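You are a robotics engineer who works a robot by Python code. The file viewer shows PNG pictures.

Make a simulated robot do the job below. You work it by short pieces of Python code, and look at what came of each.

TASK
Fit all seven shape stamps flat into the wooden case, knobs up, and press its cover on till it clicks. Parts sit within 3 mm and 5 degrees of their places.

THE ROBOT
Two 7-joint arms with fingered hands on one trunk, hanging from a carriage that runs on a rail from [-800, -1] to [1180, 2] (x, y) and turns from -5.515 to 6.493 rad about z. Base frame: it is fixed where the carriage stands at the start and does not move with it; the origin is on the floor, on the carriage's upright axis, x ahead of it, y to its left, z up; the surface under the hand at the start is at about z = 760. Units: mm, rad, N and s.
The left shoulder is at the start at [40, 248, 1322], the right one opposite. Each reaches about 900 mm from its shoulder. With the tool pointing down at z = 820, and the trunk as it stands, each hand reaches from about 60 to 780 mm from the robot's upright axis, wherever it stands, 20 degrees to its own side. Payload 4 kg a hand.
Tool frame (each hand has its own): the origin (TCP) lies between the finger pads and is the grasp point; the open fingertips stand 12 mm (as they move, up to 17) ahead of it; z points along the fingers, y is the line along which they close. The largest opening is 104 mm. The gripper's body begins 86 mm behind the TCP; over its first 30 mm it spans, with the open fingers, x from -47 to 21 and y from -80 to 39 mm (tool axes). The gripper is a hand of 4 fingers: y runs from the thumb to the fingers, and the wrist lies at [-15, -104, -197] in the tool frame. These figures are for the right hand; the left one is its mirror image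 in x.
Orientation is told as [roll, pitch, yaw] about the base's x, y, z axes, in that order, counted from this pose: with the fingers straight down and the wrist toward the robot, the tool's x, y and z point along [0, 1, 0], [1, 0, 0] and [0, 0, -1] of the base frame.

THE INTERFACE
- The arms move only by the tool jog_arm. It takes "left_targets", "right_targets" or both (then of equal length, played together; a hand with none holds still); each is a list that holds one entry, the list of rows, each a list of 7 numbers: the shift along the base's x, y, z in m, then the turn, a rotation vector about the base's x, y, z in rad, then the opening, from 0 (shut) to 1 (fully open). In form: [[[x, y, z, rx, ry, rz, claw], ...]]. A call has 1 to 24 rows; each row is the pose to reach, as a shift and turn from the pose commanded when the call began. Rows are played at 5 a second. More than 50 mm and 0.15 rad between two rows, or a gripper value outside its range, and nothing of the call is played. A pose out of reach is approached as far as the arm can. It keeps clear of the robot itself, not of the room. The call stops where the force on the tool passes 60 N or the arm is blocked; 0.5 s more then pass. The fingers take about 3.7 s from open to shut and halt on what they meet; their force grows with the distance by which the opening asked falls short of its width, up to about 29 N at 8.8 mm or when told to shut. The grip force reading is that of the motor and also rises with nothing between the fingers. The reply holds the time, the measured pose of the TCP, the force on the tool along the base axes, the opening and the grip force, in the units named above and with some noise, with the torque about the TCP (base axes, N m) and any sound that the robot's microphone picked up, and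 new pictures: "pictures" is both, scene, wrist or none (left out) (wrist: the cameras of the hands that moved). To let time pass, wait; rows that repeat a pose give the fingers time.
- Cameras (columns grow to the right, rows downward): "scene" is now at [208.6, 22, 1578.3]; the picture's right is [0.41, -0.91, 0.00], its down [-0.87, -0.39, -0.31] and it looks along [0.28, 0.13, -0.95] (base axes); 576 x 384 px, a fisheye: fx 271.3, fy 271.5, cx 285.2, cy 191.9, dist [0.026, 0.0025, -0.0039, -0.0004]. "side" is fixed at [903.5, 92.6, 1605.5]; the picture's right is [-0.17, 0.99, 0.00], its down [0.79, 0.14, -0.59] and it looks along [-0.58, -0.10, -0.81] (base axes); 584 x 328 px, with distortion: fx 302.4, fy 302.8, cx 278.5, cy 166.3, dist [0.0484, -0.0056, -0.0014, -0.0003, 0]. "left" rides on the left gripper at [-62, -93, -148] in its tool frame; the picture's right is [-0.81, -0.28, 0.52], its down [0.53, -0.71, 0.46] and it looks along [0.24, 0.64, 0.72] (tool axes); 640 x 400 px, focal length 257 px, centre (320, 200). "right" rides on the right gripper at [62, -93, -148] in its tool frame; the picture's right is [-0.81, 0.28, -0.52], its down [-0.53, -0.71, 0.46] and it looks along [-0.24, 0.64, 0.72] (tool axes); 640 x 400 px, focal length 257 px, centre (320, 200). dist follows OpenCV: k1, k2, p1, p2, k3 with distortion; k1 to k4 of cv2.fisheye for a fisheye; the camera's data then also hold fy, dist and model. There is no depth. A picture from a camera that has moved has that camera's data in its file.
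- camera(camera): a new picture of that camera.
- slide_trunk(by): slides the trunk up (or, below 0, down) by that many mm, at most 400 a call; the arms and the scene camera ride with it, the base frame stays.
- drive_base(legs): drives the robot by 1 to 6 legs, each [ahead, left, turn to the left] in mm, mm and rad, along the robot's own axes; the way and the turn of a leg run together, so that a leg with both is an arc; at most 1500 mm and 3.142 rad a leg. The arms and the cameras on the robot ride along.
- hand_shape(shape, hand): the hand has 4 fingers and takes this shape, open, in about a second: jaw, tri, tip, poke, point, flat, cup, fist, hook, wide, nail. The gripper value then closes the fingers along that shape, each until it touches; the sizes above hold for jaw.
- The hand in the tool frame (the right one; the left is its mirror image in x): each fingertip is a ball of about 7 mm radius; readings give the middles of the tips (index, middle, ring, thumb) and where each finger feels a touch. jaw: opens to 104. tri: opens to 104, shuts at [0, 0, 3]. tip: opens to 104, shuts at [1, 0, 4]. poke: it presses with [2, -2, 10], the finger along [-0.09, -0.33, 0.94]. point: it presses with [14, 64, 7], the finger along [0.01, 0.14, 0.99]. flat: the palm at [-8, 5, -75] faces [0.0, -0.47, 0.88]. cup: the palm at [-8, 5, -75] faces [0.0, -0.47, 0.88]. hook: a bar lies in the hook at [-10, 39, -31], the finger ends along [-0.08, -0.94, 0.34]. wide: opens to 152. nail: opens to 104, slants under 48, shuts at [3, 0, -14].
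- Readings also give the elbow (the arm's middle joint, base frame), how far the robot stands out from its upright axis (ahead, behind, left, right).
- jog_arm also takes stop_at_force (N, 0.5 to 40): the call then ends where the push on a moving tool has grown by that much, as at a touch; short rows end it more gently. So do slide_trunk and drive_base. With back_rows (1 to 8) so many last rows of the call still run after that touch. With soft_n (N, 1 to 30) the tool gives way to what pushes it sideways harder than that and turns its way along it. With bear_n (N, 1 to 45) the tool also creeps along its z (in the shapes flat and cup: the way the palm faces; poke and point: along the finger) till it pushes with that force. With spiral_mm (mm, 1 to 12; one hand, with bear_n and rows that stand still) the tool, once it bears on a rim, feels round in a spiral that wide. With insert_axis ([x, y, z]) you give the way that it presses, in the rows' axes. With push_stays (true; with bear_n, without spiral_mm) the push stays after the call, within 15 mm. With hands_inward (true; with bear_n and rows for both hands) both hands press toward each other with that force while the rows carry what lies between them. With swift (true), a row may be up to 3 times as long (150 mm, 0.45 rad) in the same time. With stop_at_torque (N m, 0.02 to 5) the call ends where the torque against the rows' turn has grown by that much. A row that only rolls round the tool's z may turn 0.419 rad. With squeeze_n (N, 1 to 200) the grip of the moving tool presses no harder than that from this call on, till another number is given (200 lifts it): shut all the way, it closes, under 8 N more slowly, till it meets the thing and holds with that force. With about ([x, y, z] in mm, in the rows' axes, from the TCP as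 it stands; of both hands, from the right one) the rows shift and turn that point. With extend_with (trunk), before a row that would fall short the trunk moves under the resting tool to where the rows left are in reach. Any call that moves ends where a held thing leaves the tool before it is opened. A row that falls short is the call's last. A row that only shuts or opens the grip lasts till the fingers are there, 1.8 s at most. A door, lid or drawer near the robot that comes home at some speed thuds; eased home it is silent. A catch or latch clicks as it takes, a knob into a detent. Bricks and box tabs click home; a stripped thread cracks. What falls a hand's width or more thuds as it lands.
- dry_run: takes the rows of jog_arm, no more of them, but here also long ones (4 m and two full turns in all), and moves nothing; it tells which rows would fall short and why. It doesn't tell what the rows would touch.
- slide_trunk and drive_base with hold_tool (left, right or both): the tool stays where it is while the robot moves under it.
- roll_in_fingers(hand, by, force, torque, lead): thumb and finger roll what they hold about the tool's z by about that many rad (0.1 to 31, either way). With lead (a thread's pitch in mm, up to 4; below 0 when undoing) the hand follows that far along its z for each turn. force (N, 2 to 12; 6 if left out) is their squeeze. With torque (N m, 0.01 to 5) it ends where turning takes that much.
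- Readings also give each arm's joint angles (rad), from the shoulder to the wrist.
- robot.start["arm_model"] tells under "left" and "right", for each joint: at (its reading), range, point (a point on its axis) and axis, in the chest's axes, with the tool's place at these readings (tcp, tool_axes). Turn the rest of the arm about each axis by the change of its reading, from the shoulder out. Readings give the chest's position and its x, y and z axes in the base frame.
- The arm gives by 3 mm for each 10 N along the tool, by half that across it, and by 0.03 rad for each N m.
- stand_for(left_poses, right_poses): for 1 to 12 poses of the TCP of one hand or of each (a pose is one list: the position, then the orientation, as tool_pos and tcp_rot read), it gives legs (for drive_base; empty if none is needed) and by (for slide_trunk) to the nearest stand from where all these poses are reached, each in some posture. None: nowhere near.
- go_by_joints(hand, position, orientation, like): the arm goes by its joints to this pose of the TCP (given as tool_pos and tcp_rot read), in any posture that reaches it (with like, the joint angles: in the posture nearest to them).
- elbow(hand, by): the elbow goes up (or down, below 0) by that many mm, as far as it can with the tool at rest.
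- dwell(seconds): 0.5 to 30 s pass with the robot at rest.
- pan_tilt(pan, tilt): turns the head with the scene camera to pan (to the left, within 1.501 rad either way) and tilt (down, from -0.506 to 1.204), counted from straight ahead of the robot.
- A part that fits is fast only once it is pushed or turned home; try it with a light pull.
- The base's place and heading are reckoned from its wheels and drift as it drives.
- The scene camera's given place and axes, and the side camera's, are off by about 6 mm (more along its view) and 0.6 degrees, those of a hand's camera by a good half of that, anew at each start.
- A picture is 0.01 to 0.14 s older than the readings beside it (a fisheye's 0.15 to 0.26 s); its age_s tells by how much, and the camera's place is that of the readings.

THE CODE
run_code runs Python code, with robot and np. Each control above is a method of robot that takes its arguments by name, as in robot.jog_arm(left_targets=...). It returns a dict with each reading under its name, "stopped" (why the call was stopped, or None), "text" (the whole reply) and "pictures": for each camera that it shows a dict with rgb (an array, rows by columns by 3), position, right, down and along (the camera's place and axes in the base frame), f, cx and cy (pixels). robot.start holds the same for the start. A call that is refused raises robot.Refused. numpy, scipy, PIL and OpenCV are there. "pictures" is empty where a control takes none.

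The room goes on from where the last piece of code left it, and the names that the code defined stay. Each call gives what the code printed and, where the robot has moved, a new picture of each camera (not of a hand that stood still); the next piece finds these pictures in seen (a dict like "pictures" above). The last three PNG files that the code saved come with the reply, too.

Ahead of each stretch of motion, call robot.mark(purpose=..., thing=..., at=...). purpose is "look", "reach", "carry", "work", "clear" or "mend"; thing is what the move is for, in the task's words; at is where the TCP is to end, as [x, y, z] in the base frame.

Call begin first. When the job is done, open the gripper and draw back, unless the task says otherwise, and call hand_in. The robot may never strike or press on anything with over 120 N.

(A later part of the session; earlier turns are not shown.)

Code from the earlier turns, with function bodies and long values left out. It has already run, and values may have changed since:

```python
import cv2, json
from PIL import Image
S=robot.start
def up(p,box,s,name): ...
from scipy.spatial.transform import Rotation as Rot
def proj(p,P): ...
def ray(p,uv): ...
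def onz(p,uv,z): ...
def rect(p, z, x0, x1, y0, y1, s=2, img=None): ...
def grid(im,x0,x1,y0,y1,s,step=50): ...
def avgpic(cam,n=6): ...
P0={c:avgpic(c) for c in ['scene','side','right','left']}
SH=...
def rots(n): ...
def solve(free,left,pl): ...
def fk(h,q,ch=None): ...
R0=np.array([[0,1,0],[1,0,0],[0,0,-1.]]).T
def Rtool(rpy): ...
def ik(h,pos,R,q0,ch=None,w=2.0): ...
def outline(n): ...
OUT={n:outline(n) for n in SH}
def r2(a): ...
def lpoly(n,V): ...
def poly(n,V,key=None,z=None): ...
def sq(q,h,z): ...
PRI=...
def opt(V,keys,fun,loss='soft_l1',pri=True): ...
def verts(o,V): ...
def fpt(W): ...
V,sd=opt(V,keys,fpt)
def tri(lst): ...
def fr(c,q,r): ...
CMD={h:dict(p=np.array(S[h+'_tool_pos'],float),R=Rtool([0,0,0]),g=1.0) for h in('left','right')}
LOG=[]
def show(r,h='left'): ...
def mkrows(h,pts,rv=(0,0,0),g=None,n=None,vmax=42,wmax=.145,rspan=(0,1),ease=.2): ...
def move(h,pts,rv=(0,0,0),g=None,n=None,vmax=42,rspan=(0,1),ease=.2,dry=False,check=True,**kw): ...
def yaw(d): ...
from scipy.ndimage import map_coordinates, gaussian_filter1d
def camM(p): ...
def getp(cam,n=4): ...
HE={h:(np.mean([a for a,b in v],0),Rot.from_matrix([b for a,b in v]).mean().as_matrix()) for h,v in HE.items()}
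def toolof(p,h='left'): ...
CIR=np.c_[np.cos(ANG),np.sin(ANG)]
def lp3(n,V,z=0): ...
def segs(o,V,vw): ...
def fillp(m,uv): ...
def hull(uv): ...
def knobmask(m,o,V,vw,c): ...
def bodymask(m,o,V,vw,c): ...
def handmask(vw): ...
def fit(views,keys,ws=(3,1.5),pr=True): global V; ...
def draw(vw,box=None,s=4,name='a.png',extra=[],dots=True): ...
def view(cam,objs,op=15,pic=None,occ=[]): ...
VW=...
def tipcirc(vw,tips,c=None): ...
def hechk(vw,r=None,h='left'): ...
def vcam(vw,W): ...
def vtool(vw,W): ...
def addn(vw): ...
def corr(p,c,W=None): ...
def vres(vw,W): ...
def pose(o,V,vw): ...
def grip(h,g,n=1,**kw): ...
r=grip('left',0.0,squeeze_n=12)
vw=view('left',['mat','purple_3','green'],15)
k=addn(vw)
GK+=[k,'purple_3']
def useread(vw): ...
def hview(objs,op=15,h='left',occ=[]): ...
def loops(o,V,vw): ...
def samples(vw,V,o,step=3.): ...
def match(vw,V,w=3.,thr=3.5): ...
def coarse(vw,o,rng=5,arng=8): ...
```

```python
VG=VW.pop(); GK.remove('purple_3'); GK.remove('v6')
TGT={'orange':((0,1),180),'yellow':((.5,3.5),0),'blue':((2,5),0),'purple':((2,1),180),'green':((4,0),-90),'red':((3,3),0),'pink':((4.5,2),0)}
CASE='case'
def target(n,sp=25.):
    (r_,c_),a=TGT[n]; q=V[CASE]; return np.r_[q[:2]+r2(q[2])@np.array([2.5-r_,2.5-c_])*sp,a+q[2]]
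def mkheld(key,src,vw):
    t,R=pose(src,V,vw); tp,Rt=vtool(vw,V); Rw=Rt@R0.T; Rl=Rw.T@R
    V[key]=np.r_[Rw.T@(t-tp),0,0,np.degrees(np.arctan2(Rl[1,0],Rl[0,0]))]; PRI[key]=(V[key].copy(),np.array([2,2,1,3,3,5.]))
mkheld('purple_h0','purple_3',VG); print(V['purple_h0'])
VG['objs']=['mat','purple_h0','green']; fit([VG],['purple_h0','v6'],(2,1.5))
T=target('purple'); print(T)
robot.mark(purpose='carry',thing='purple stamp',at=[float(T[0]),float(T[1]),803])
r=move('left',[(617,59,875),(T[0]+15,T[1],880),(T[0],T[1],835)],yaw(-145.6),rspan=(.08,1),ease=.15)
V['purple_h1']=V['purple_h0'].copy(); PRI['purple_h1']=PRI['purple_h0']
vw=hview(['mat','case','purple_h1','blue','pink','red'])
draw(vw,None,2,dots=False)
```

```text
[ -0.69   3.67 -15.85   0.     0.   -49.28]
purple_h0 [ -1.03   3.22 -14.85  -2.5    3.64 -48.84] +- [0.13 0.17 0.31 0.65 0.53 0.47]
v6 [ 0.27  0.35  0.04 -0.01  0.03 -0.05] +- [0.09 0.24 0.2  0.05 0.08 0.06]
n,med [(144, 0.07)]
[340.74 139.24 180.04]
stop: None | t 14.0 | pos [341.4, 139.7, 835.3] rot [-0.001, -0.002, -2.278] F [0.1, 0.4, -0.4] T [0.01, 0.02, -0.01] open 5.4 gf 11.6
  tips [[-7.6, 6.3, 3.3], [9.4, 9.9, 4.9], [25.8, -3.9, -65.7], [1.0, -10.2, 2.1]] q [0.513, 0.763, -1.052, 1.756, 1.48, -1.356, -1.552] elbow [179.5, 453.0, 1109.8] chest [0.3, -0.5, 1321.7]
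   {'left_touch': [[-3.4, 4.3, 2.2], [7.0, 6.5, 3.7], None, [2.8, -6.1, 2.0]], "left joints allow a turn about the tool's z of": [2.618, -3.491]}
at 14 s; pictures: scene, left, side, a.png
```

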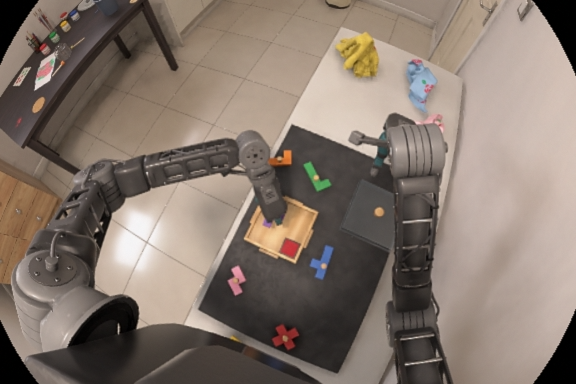

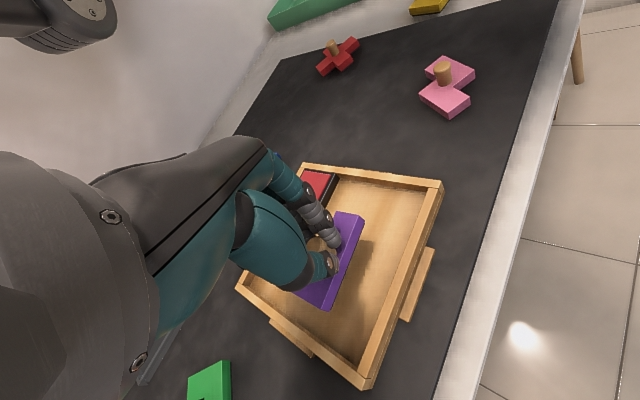

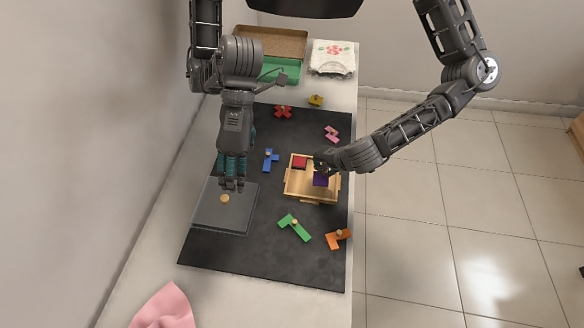

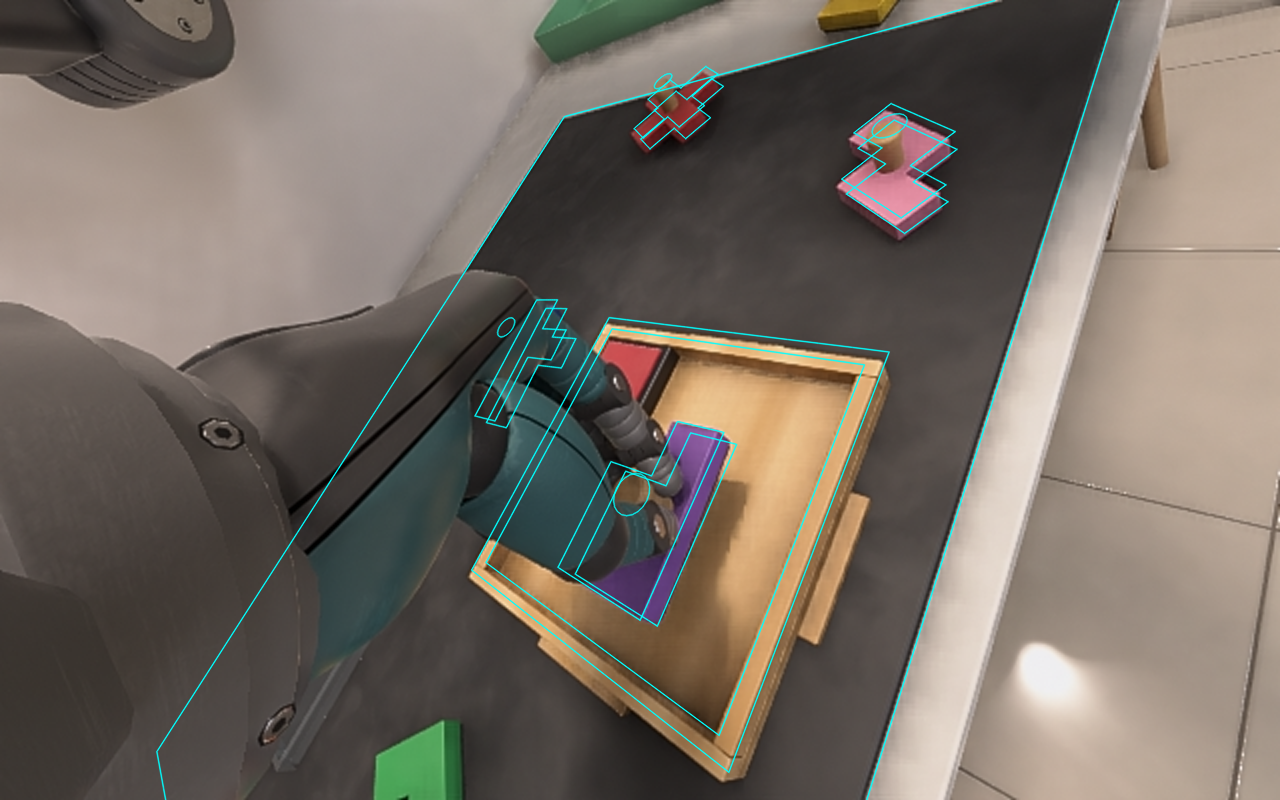

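```python
vw['objs']=['mat','case','pink','red','green']; vw['occ']=['purple_h1']; GK.append(vw['nk'])
cuv=np.array([(728,779),(884,361),(607,324),(470,575)])/2-.25
for v in VW: match(v,V,1.5)
V,sd=opt(V,GK,lambda W:np.concatenate([vres(v,W)/.35 for v in VW]+[(proj(corr(vw['pic'],W['c_left'],W),verts('case',W))-cuv).ravel()/.5]*30))
VW.append(vw)
fit(VW,GK,(2.5,2,1.5))
draw(vw,(170,0,640,400),3)
```

```text
pitch [24.99] +- [0.04]
gap [0.52] +- [0.03]
zt [781.25] +- [1.97]
zr [787.34] +- [1.97]
z0 [765.71] +- [1.98]
ho [83.25] +- [0.12]
hi [75.64] +- [0.11]
kh [19.1] +- [0.14]
kr [7.9] +- [0.06]
case [330.76 101.05   0.11] +- [0.31 0.33 0.08]
mat [330.85  -9.07   0.1 ] +- [0.44 0.43 0.08]
math [339.88 230.27] +- [0.46 0.32]
c_scene [-2.88  4.34  2.18 -0.35 -0.48 -0.4 ] +- [1.82 1.48 2.04 0.09 0.12 0.09]
c_side [-2.95  2.48  6.18  0.04 -0.11 -0.04] +- [1.62 1.6  1.84 0.07 0.09 0.09]
c_left [ 0.91  0.2  -2.93  0.23 -0.5   0.11] +- [1.05 0.94 1.43 0.07 0.06 0.07]
c_right [-2.65  0.69  1.05  0.19  0.01 -0.26] +- [1.25 1.2  1.56 0.12 0.12 0.11]
blue [272.5  -59.27   4.64] +- [0.56 0.55 0.36]
green [508.07  66.08 -40.77] +- [0.3  0.3  0.12]
orange [518.19 194.86  26.1 ] +- [0.25 0.26 0.13]
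purple [640.9  152.42 -25.79] +- [0.33 0.36 0.14]
pink [128.82 149.33 -36.52] +- [0.51 0.54 0.15]
red [ 39.77 -47.24 -37.11] +- [0.73 0.75 0.33]
yellow [-44.57  74.46 -11.75] +- [1.83 1.02 2.19]
v1 [ 0.06 -0.   -0.    0.06 -0.03  0.03] +- [0.37 0.37 0.33 0.06 0.06 0.05]
v2 [-0.01  0.03 -0.04 -0.02 -0.01  0.02] +- [0.4  0.4  0.4  0.09 0.09 0.09]
v3 [-0.08  0.09  1.09 -0.02 -0.06  0.13] +- [0.24 0.26 0.24 0.07 0.08 0.05]
v4 [ 0.2  -0.67 -0.27  0.    0.   -0.1 ] +- [0.24 0.24 0.23 0.07 0.08 0.06]
purple_2 [617.54  57.99 -34.67] +- [0.36 0.36 0.12]
v5 [-0.12  0.56 -0.65 -0.02 -0.01 -0.03] +- [0.26 0.27 0.25 0.07 0.08 0.06]
th [10.38] +- [0.08]
v7 [-0.02 -0.   -0.16  0.01 -0.05 -0.03] +- [0.4  0.39 0.23 0.06 0.06 0.05]
n,med [(409, 0.16), (365, 0.11), (444, 0.1), (292, 0.09), (198, 0.1), (109, 0.1), (93, 0.15), (506, 0.13)]
at 14 s; pictures: a.png
```

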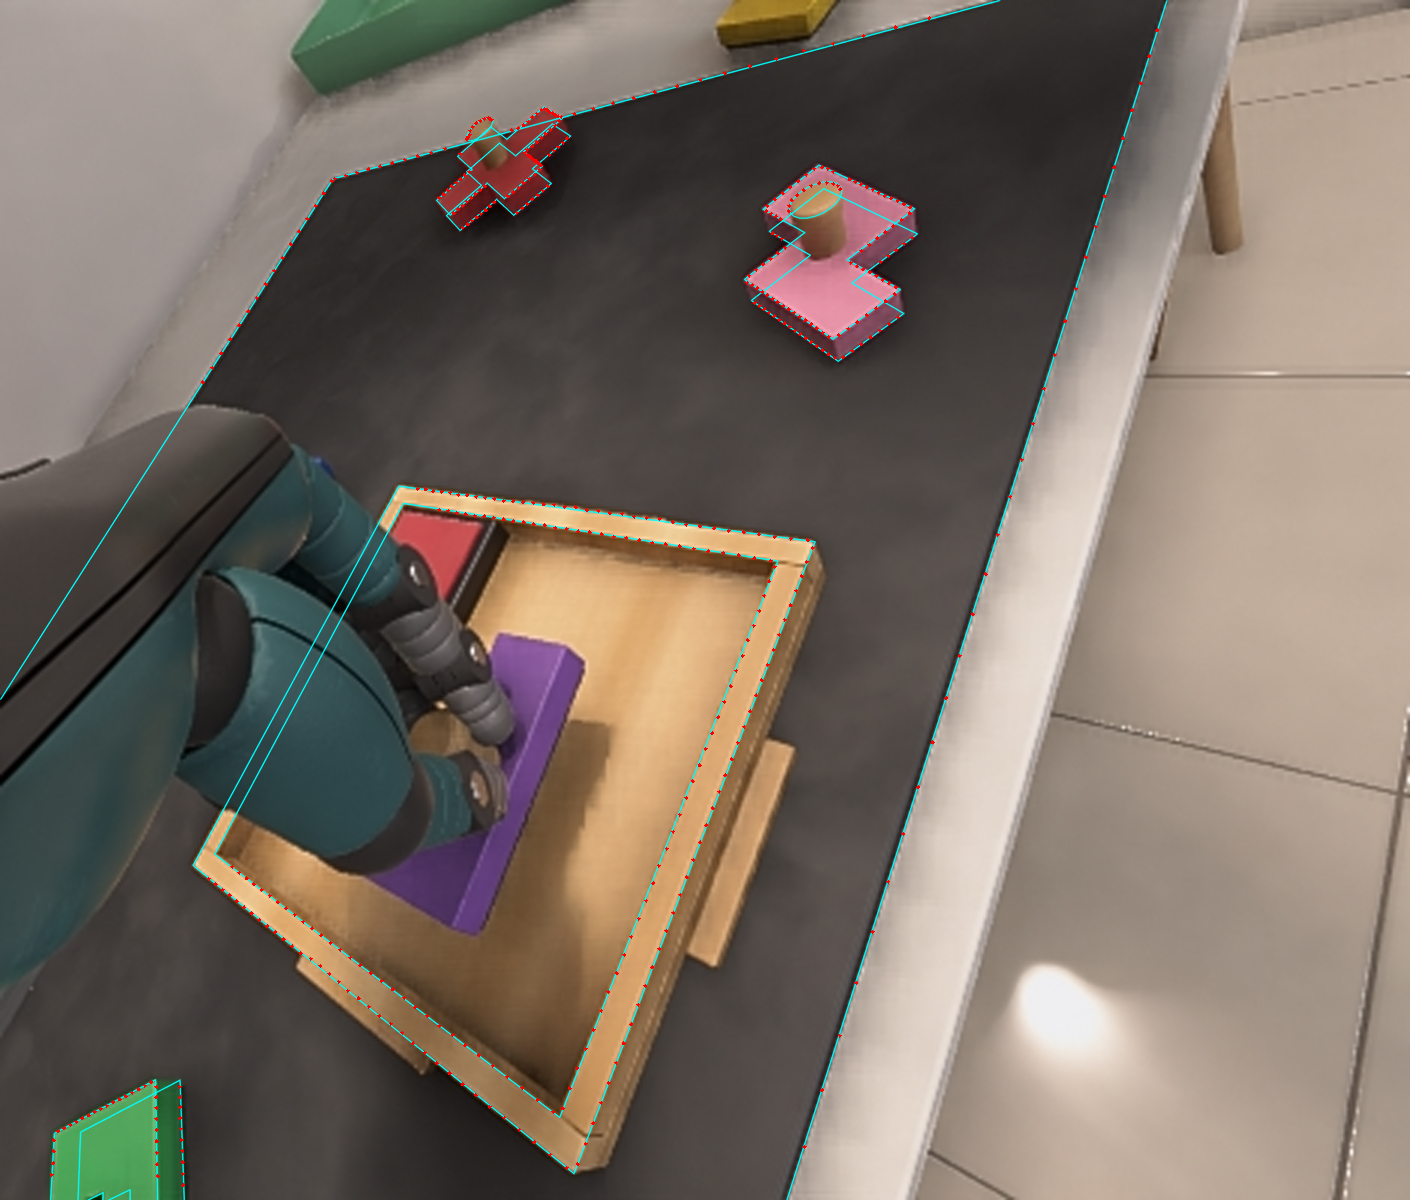

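```python
def corr0(p,c):
    M=p.get('M')
    if M is None or p.get('Mk')!=tuple(p['along']): M=p['M']=camM(p); p['Mk']=tuple(p['along'])
    M2=M@Rot.from_rotvec(np.radians(c[3:6])).as_matrix(); q=dict(p)
    q['position']=np.asarray(p['position'])+M@c[:3]; q['right'],q['down'],q['along']=M2.T
    if 'model' not in p: q['cx']=p['cx']-.5; q['cy']=p['cy']-.5
    if len(c)>6:
        q['f']=p['f']+c[6]; q['fy']=p.get('fy',p['f'])+c[6]; q['cx']+=c[7]; q['cy']+=c[8]
    return q
for c in P0:
    k='c_'+c; V[k]=np.r_[V[k][:6],0,0,0]; PRI[k]=(np.zeros(9),np.r_[PRI[k][1][:6],1.5,1.5,1.5])
fit(VW,GK,(2,1.5))
vw['objs']=['mat','case','pink','red','green','purple_h1']; vw['occ']=[]
coarse(vw,'purple_h1',3,5)
PRI['purple_h1']=(np.array([0,2,-15.5,0,0,-49]),np.array([2,2,1.5,4,4,5.]))
fit([vw],['purple_h1'],(2,1.5))
a=draw(vw,(270,180,420,330),7,None,extra=tipcirc(vw,r['left_fingertips']))
vs=view('side',['purple_h1']); vs['tool']=vtool(vw,V); match(vs,V,1.5)
b=draw(vs,(295,150,345,200),21,None)
Image.fromarray(np.hstack([a,b])).save('a.png')
```

```text
pitch [24.98] +- [0.05]
gap [0.52] +- [0.03]
zt [781.91] +- [2.02]
zr [788.] +- [2.02]
z0 [766.47] +- [2.03]
ho [83.2] +- [0.13]
hi [75.59] +- [0.12]
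kh [19.09] +- [0.14]
kr [7.9] +- [0.06]
case [330.77 101.18   0.08] +- [0.32 0.37 0.09]
mat [330.89  -8.53   0.07] +- [0.45 0.51 0.09]
math [339.62 229.8 ] +- [0.52 0.39]
c_scene [-0.37  6.09  9.71 -0.23 -0.41 -0.33 -2.38  1.18  0.04] +- [2.   1.68 4.14 0.23 0.21 0.1  1.2  1.06 1.2 ]
c_side [-2.85  2.39  6.5   0.21  0.26 -0.05 -0.02  1.99 -0.85] +- [1.68 1.73 4.06 0.17 0.15 0.09 1.16 0.71 0.96]
c_left [ 0.6   0.05 -3.62  0.25 -0.52  0.14  0.28 -0.16  0.03] +- [1.09 0.97 1.58 0.12 0.09 0.08 0.56 0.41 0.4 ]
c_right [-2.14  1.22  0.97  0.09 -0.15 -0.21  0.93 -0.26  0.8 ] +- [1.33 1.22 2.02 0.15 0.16 0.12 0.8  0.72 0.61]
blue [272.48 -58.95   4.58] +- [0.56 0.64 0.36]
green [508.01  66.14 -40.81] +- [0.32 0.31 0.12]
orange [518.18 194.85  26.08] +- [0.26 0.27 0.13]
purple [640.84 152.35 -25.82] +- [0.36 0.37 0.14]
pink [128.99 149.53 -36.55] +- [0.56 0.61 0.16]
red [ 39.96 -46.77 -37.18] +- [0.76 0.91 0.33]
yellow [-44.89  74.57 -11.75] +- [1.87 1.12 2.2 ]
v1 [ 0.03 -0.02  0.03  0.05 -0.04  0.03] +- [0.37 0.37 0.34 0.06 0.07 0.05]
v2 [-0.02  0.02 -0.04 -0.   -0.    0.02] +- [0.4  0.4  0.4  0.09 0.09 0.09]
v3 [-0.07  0.07  1.1  -0.02 -0.05  0.13] +- [0.25 0.26 0.25 0.07 0.08 0.05]
v4 [ 0.22 -0.66 -0.28  0.01  0.01 -0.09] +- [0.25 0.25 0.24 0.07 0.08 0.06]
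purple_2 [617.43  57.98 -34.7 ] +- [0.39 0.36 0.13]
v5 [-0.12  0.61 -0.66 -0.01 -0.01 -0.02] +- [0.26 0.28 0.25 0.07 0.08 0.06]
th [10.37] +- [0.08]
v7 [-0.02  0.01 -0.17  0.02 -0.04 -0.04] +- [0.4  0.39 0.24 0.06 0.06 0.05]
n,med [(409, 0.14), (366, 0.09), (443, 0.1), (294, 0.07), (198, 0.11), (109, 0.1), (93, 0.15), (505, 0.13)]
coarse purple_h1 (np.float64(5.134872818646541), array([-2. , -1.5,  0. ]), np.float64(1.0))
purple_h1 [  1.26   2.8  -14.45  -3.61   4.53 -47.25] +- [0.14 0.18 0.33 0.67 0.57 0.49]
n,med [(588, 0.12)]
at 14 s; pictures: none, as the robot has not moved
```

View /workdir/runs/start0/a.png

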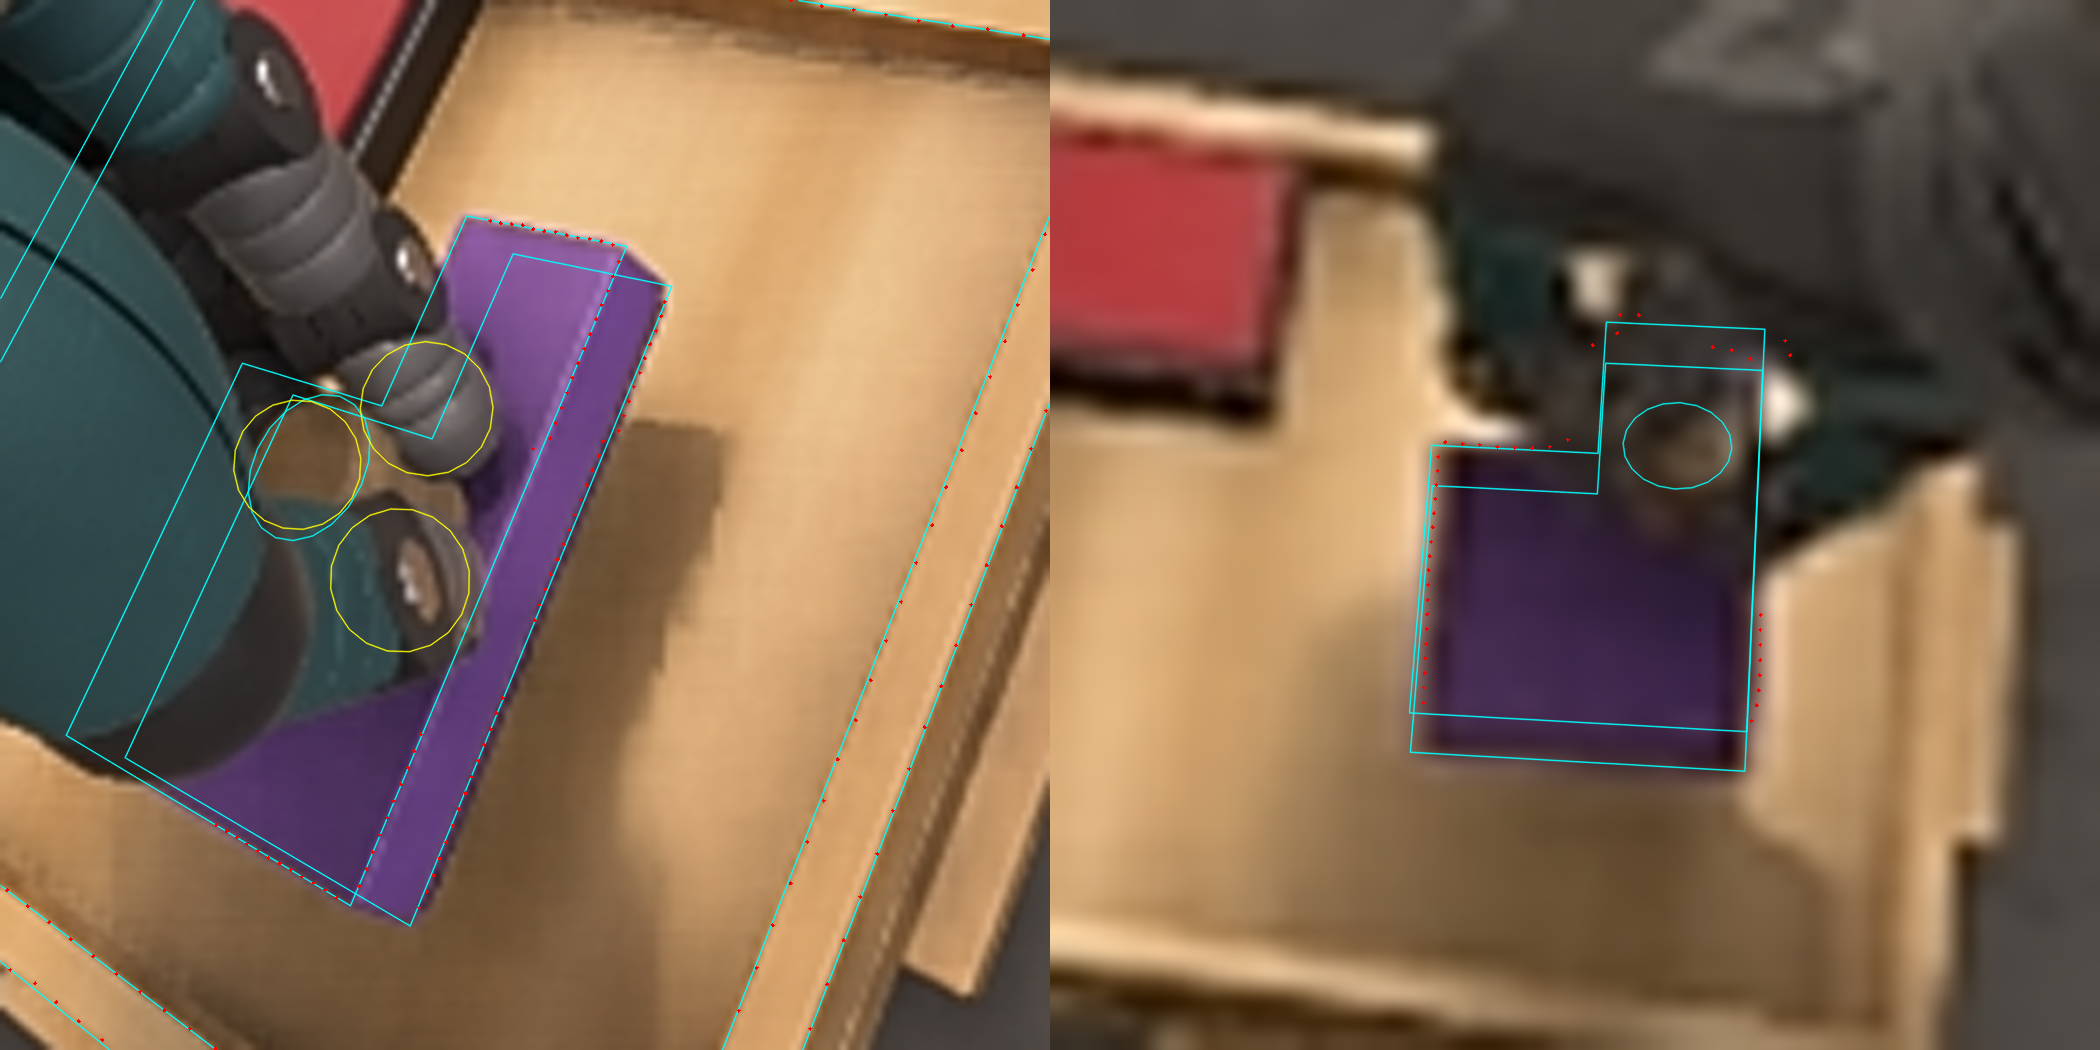

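```python
def hsv(c): return cv2.cvtColor((np.asarray(c,np.float32)/255).reshape(-1,1,3),cv2.COLOR_RGB2HSV).reshape(-1,3)
HUE={'purple':(280,30,.3),'green':(130,35,.3),'orange':(22,7,.68),'blue':(222,25,.3),'pink':(342,16,.2),'red':(0,13,.5),'yellow':(47,9,.68)}
def iscol(n,c):
    h=hsv(c); h0,dh,s0=HUE[n]; return (np.abs((h[:,0]-h0+180)%360-180)<dh)&(h[:,1]>s0)&(h[:,2]>.1)
def samp(im,X): return np.stack([map_coordinates(im[...,k],[X[...,1],X[...,0]],order=1,mode='nearest') for k in range(3)],-1)
match0=match
def match(vw,V,w=3.,thr=3.5):
    match0(vw,V,w,thr); im=vw['pic']['rgb'].astype(float); out=[]
    for o,I,F,uv,nn in vw['m']:
        n=o.split('_')[0]
        if n in SH and len(I):
            nl=len(OUT[n][0]); ok=iscol(n,samp(im,uv-1.8*nn))|((I>=nl)&(I<nl+20)); I,F,uv,nn=I[ok],F[ok],uv[ok],nn[ok]
        out.append((o,I,F,uv,nn))
    vw['m']=out
HANDSHUT=[[(225,190),(290,165),(332,212),(342,240),(340,274),(310,285),(295,293),(275,291),(225,262)]]
fit([vw,vs],['purple_h1'],(2,1.5))
def report(o,vw):
    t,R=pose(o,V,vw); n=o.split('_')[0]; T=target(n); a=np.degrees(np.arctan2(R[1,0],R[0,0])); sym={'red':90,'yellow':90,'pink':180}.get(n,360)
    print(o,'at',t,'tilt',np.degrees(R[:2,2]),'err',t[:2]-T[:2],'ang err %.2f'%((a-T[2]+sym/2)%sym-sym/2))
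report('purple_h1',vw)
a=draw(vw,(270,180,420,330),5,None); b=draw(vs,(295,150,345,200),15,None)
Image.fromarray(np.hstack([a,b])).save('a.png')
up(vw['pic'],(395,0,495,125),9,'b.png')
```

```text
purple_h1 [  0.94   2.28 -13.52  -2.51   5.55 -46.28] +- [0.11 0.12 0.23 0.5  0.41 0.3 ]
n,med [(597, 0.13), (27, 0.12)]
purple_h1 at [342.48 137.51 821.61] tilt [-1.62 -5.81] err [-0.74 -1.19] ang err 2.99
at 14 s; pictures: a.png, b.png
```

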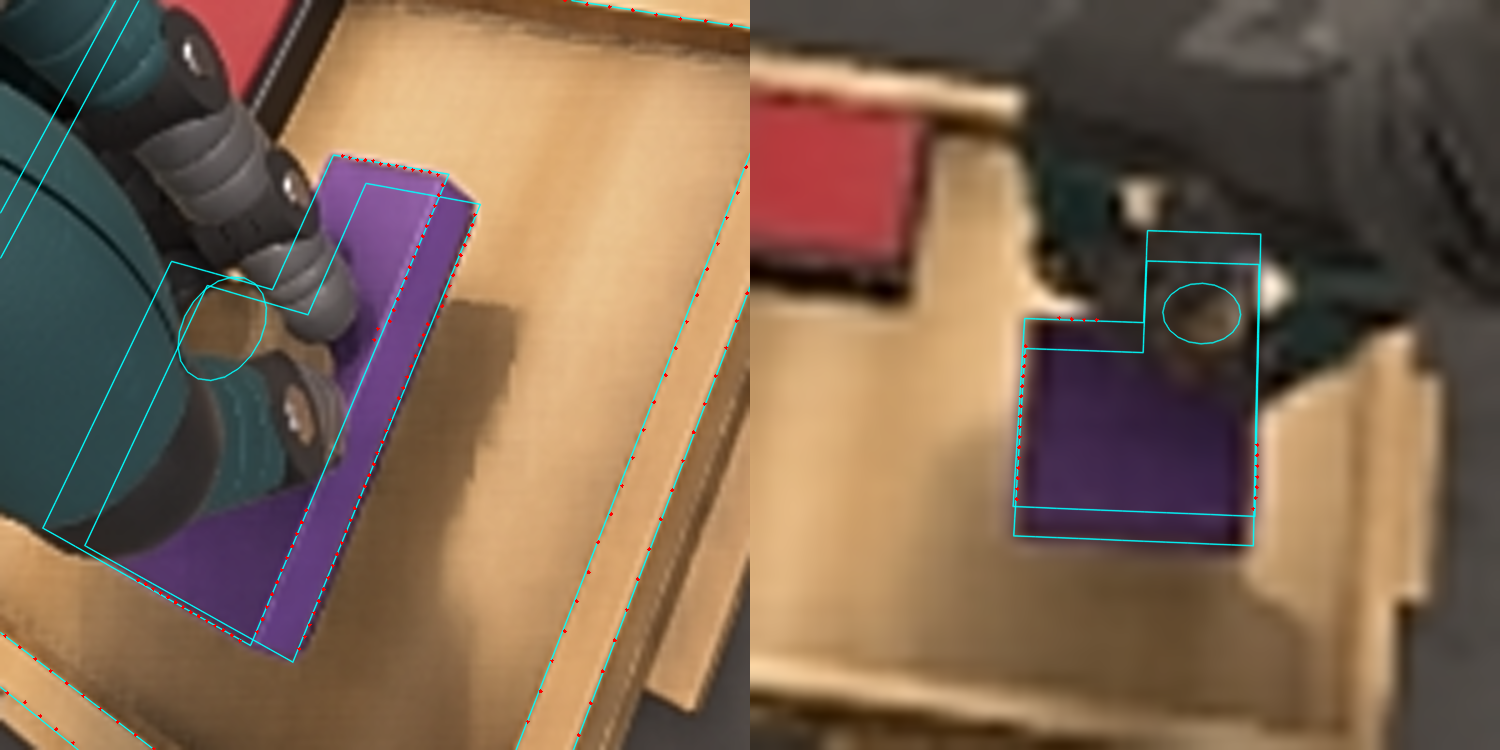

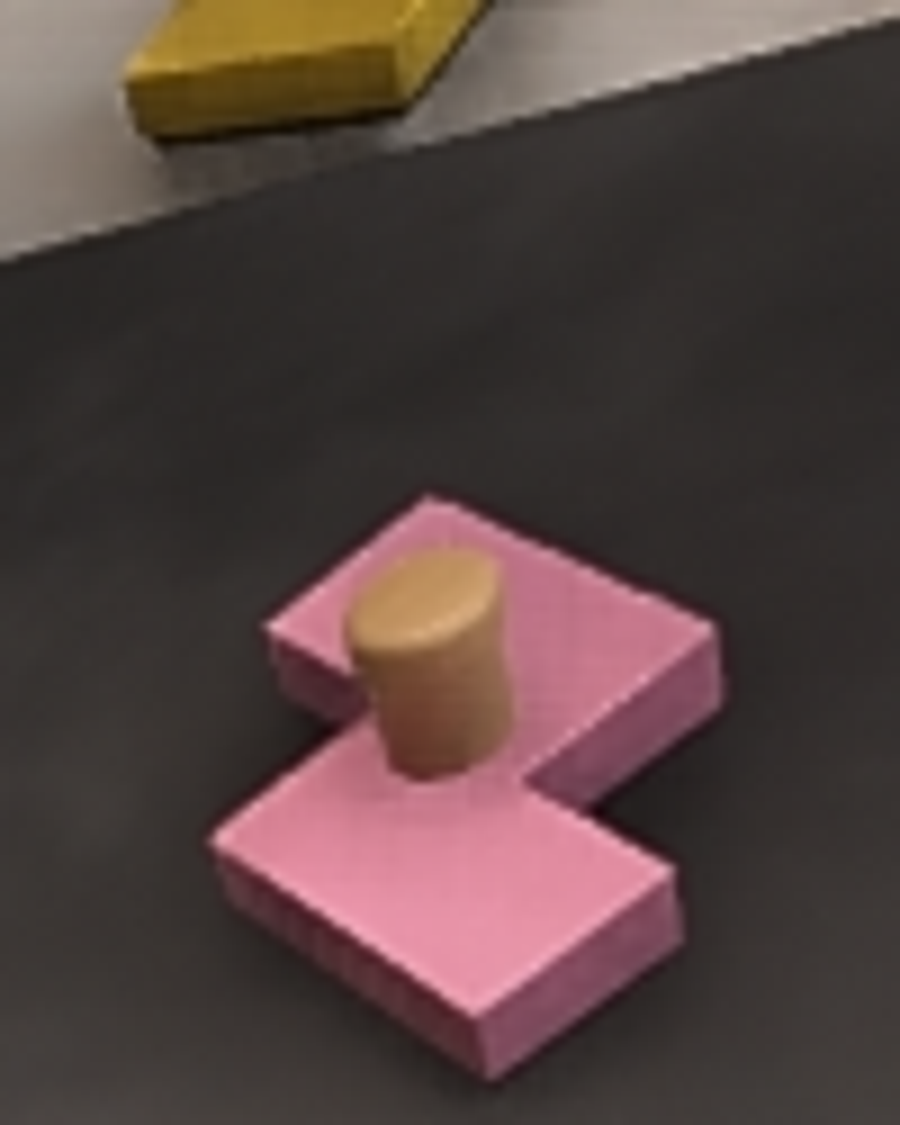

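```python
def plan(o,vw,z,bias=(0,0,0),kt=1.,h='left'):
    t,R=pose(o,V,vw); n=o.split('_')[0]; T=target(n)+bias; tp,Rt=vtool(vw,V)
    R1=Rot.from_rotvec(np.cross(R[:,2],[0,0,1])*kt).as_matrix(); R2=R1@R; a=np.degrees(np.arctan2(R2[1,0],R2[0,0])); sym={'red':90,'yellow':90,'pink':180}.get(n,360)
    da=-((a-T[2]+sym/2)%sym-sym/2); D=Rot.from_euler('z',da,degrees=True).as_matrix()@R1
    new=np.r_[T[:2],z]+D@(tp-t); rv=Rot.from_matrix(D).as_rotvec(); print('shift',new-tp,'turn',np.degrees(rv))
    return CMD[h]['p']+new-tp,rv
p,rv=plan('purple_h1',vw,794,kt=.85)
r=move('left',[p],rv,vmax=12,ease=.3)
V['purple_h2']=V['purple_h1'].copy(); PRI['purple_h2']=(V['purple_h1'].copy(),np.array([1,1,1,3,3,3.]))
vw2=hview(['mat','case','pink','red','green','purple_h2']); vs2=view('side',['purple_h2'])
fit([vw2],[vw2['nk']],(2,),pr=False); vs2['tool']=vtool(vw2,V)
fit([vw2,vs2],[vw2['nk'],'purple_h2'],(2,1.5)); report('purple_h2',vw2)
a=draw(vw2,(270,180,420,330),5,None); b=draw(vs2,(295,150,345,200),15,None)
Image.fromarray(np.hstack([a,b])).save('a.png')
```

```text
shift [  1.25   2.39 -27.82] turn [-4.9   1.51 -3.08]
stop: None | t 15.2 | pos [341.9, 142.2, 807.5] rot [0.042, -0.08, -2.334] F [0.4, -0.1, 0.0] T [0.03, 0.01, 0.03] open 5.4 gf 7.8
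  tips [[-8.3, 5.3, 3.7], [8.6, 9.7, 4.7], [25.8, -3.9, -65.7], [1.2, -11.7, 3.5]] q [0.485, 0.728, -1.042, 1.628, 1.55, -1.351, -1.745] elbow [175.0, 443.3, 1101.1] chest [0.3, -0.5, 1321.7]
   {'left_touch': [[-3.9, 3.1, 2.6], [6.2, 6.6, 2.1], None, [1.4, -6.5, 1.9]], "left joints allow a turn about the tool's z of": [2.443, -3.491]}
v8 [ 1.16  0.09 -0.45  0.03  0.02  0.08] +- [0.04 0.04 0.05 0.02 0.02 0.01]
purple_h2 [  0.91   2.66 -13.93  -0.9    2.26 -46.54] +- [0.12 0.11 0.22 0.5  0.48 0.32]
n,med [(574, 0.16), (27, 0.2)]
purple_h2 at [344.01 138.6  793.35] tilt [0.53 2.69] err [ 0.79 -0.1 ] ang err -0.16
at 15 s; pictures: scene, left, side, a.png
```

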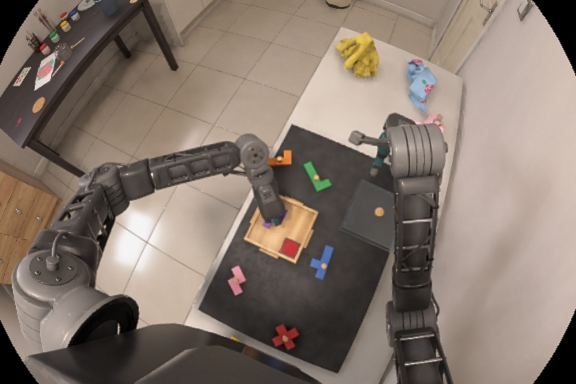

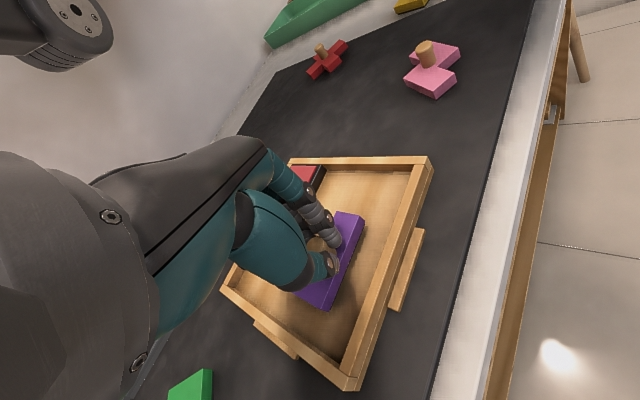

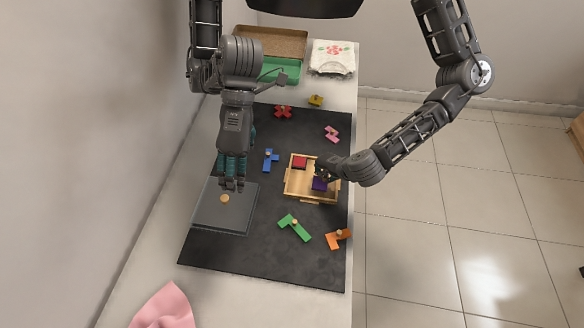

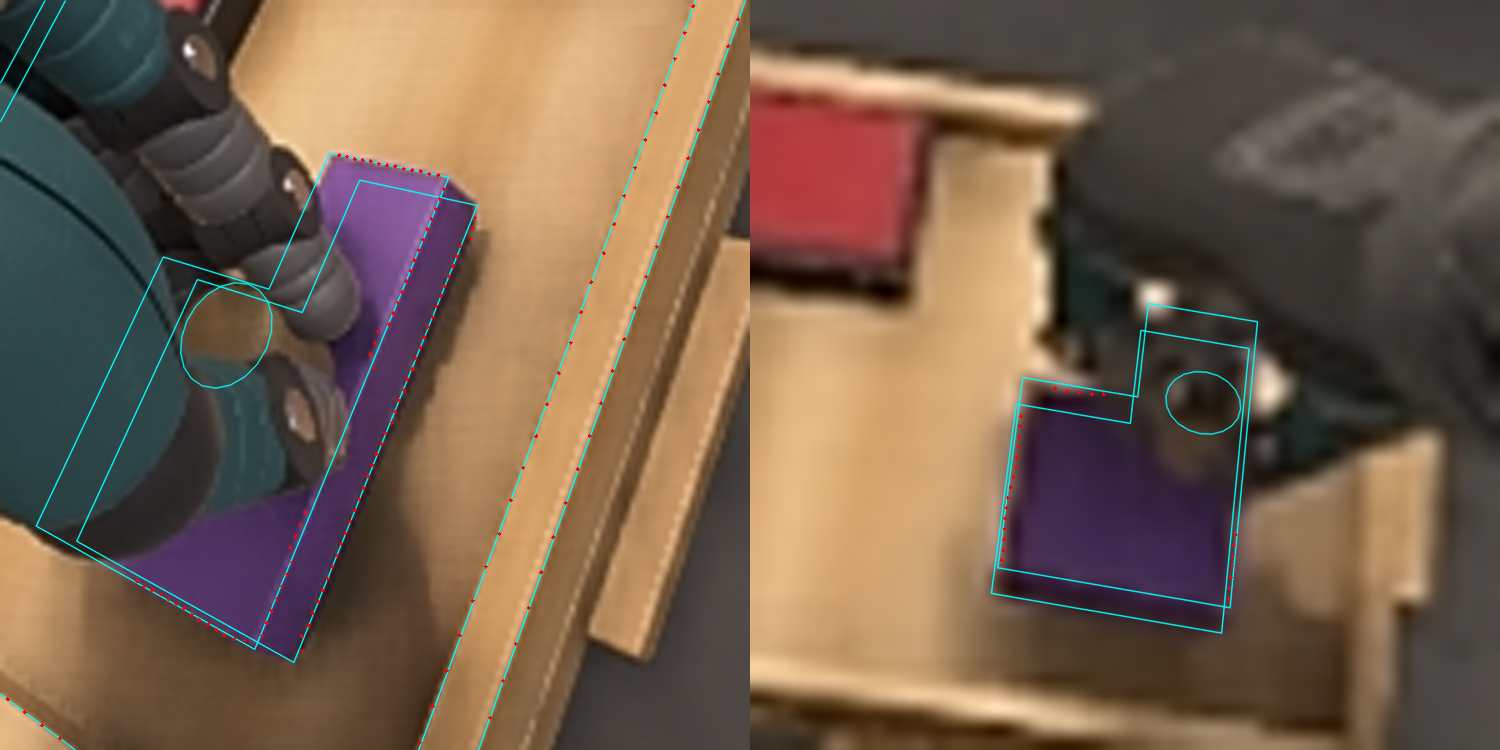

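```python
def down(h,p,rv=(0,0,0),f=3,step=2.,**kw):
    c=CMD[h]; p0=c['p'].copy(); R_=c['R'].copy(); r=move(h,[p],rv,vmax=step,ease=0,stop_at_force=f,**kw)
    return r
p=CMD['left']['p']+[-1,0,-11]
r=down('left',p,f=3,step=1.6)
V['purple_h3']=V['purple_h2'].copy(); PRI['purple_h3']=(V['purple_h2'].copy(),np.array([1,1,1,3,3,3.]))
vw3=hview(['mat','case','pink','red','green','purple_h3']); vs3=view('side',['purple_h3'])
fit([vw3],[vw3['nk']],(2,),pr=False); vs3['tool']=vtool(vw3,V)
fit([vw3,vs3],[vw3['nk'],'purple_h3'],(2,1.5)); report('purple_h3',vw3)
a=draw(vw3,(270,180,420,330),5,None); b=draw(vs3,(295,150,345,200),15,None)
Image.fromarray(np.hstack([a,b])).save('a.png')
```

```text
stop: stopped in row 5 (left hand): the force on the tool changed by as much as was asked; the commanded pose now lies on the row's line, as far along as the tool got | t 16.7 | pos [342.9, 140.5, 803.9] rot [0.042, -0.079, -2.334] F [-0.4, -1.1, 0.8] T [-0.03, -0.02, 0.0] open 4.7 gf 10.7
  tips [[-8.3, 5.3, 3.7], [8.5, 9.8, 3.8], [25.8, -3.9, -65.7], [1.2, -12.6, 1.8]] q [0.482, 0.724, -1.045, 1.621, 1.545, -1.346, -1.749] elbow [174.2, 444.6, 1097.0] chest [0.4, -0.4, 1321.7]
   {'left_touch': [[-3.7, 3.3, 3.9], [5.8, 6.0, 3.0], None, [2.6, -7.2, 3.0]], "left joints allow a turn about the tool's z of": [2.443, -3.316], 'stopped in row 5 (left hand)': "the force on the tool changed by as much as was asked; the commanded pose now lies on the row's line, as far along as the tool got"}
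v9 [-0.38  1.43 -0.37  0.08  0.02  0.06] +- [0.04 0.04 0.05 0.02 0.02 0.01]
purple_h3 [  0.2    2.67 -13.53  -2.46   3.26 -51.67] +- [0.15 0.14 0.26 0.68 0.69 0.46]
n,med [(560, 0.17), (29, 0.32)]
purple_h3 at [343.99 138.8  790.17] tilt [0.94 0.8 ] err [0.77 0.1 ] ang err -5.35
at 17 s; pictures: scene, left, side, a.png
```

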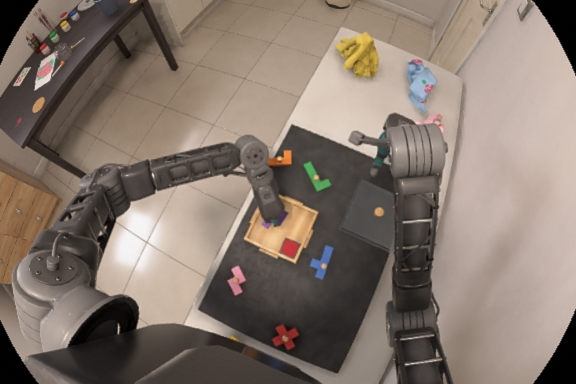

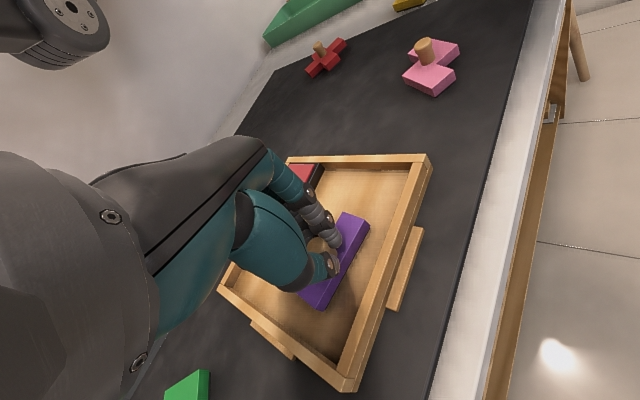

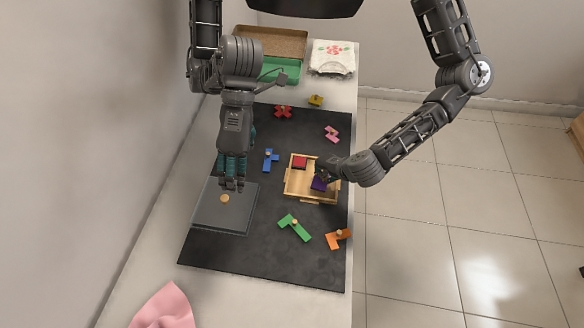

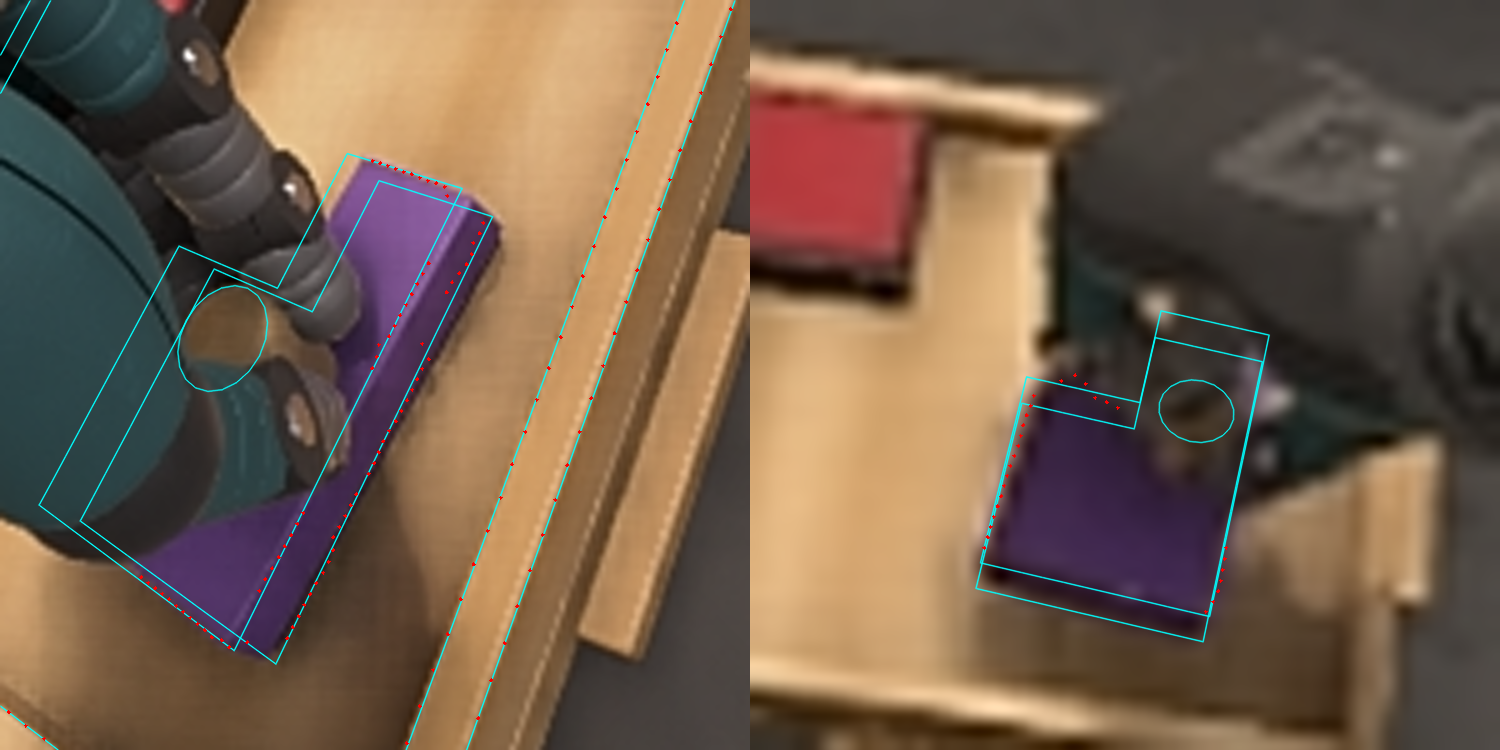

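```python
for v in VW[2:]+[vw2,vw3]: PRI[v['nk']]=(np.zeros(6),np.array([.7,.7,.7,.09,.09,.09]))
coarse(vw3,'purple_h3',3,8); PRI['purple_h3'][1][5]=30
fit([vw3,vs3],[vw3['nk'],'purple_h3'],(2,1.5,1.5)); report('purple_h3',vw3)
a=draw(vw3,(270,180,420,330),5,None); b=draw(vs3,(295,150,345,200),15,None)
Image.fromarray(np.hstack([a,b])).save('a.png')
for v in (vw,vw2,vw3):
    q=v['r']; print('cmd',v['cmd'][0],'read',v['read'][0],'given',v['given'][0],'fk',fk('left',q['left_joint angles'],np.array(q['chest position']))[0],'vis',vtool(v,V)[0])
```

```text
coarse purple_h3 (np.float64(4.54036503024933), array([0., 1., 0.]), np.float64(-4.0))
v9 [-0.38  1.45 -0.36  0.08  0.02  0.07] +- [0.04 0.04 0.05 0.02 0.02 0.01]
purple_h3 [ -0.24   1.88 -13.6   -0.45   4.79 -53.39] +- [0.13 0.12 0.22 0.63 0.43 0.38]
n,med [(571, 0.17), (29, 0.19)]
purple_h3 at [343.71 139.68 790.04] tilt [-1.58  1.08] err [0.49 0.98] ang err -6.93
cmd [340.74 139.24 835.  ] read [341.4 139.7 835.3] given [340.63 138.58 835.48] fk [341.38 138.7  835.21] vis [341.38 139.71 835.13]
cmd [341.98 141.62 807.18] read [341.9 142.2 807.5] given [341.74 142.26 807.79] fk [343.27 141.33 807.06] vis [343.06 142.29 807.05]
cmd [342.9 140.5 803.9] read [342.9 140.5 803.9] given [342.2  141.81 803.77] fk [342.63 141.08 803.35] vis [342.52 141.95 803.54]
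at 17 s; pictures: a.png
```

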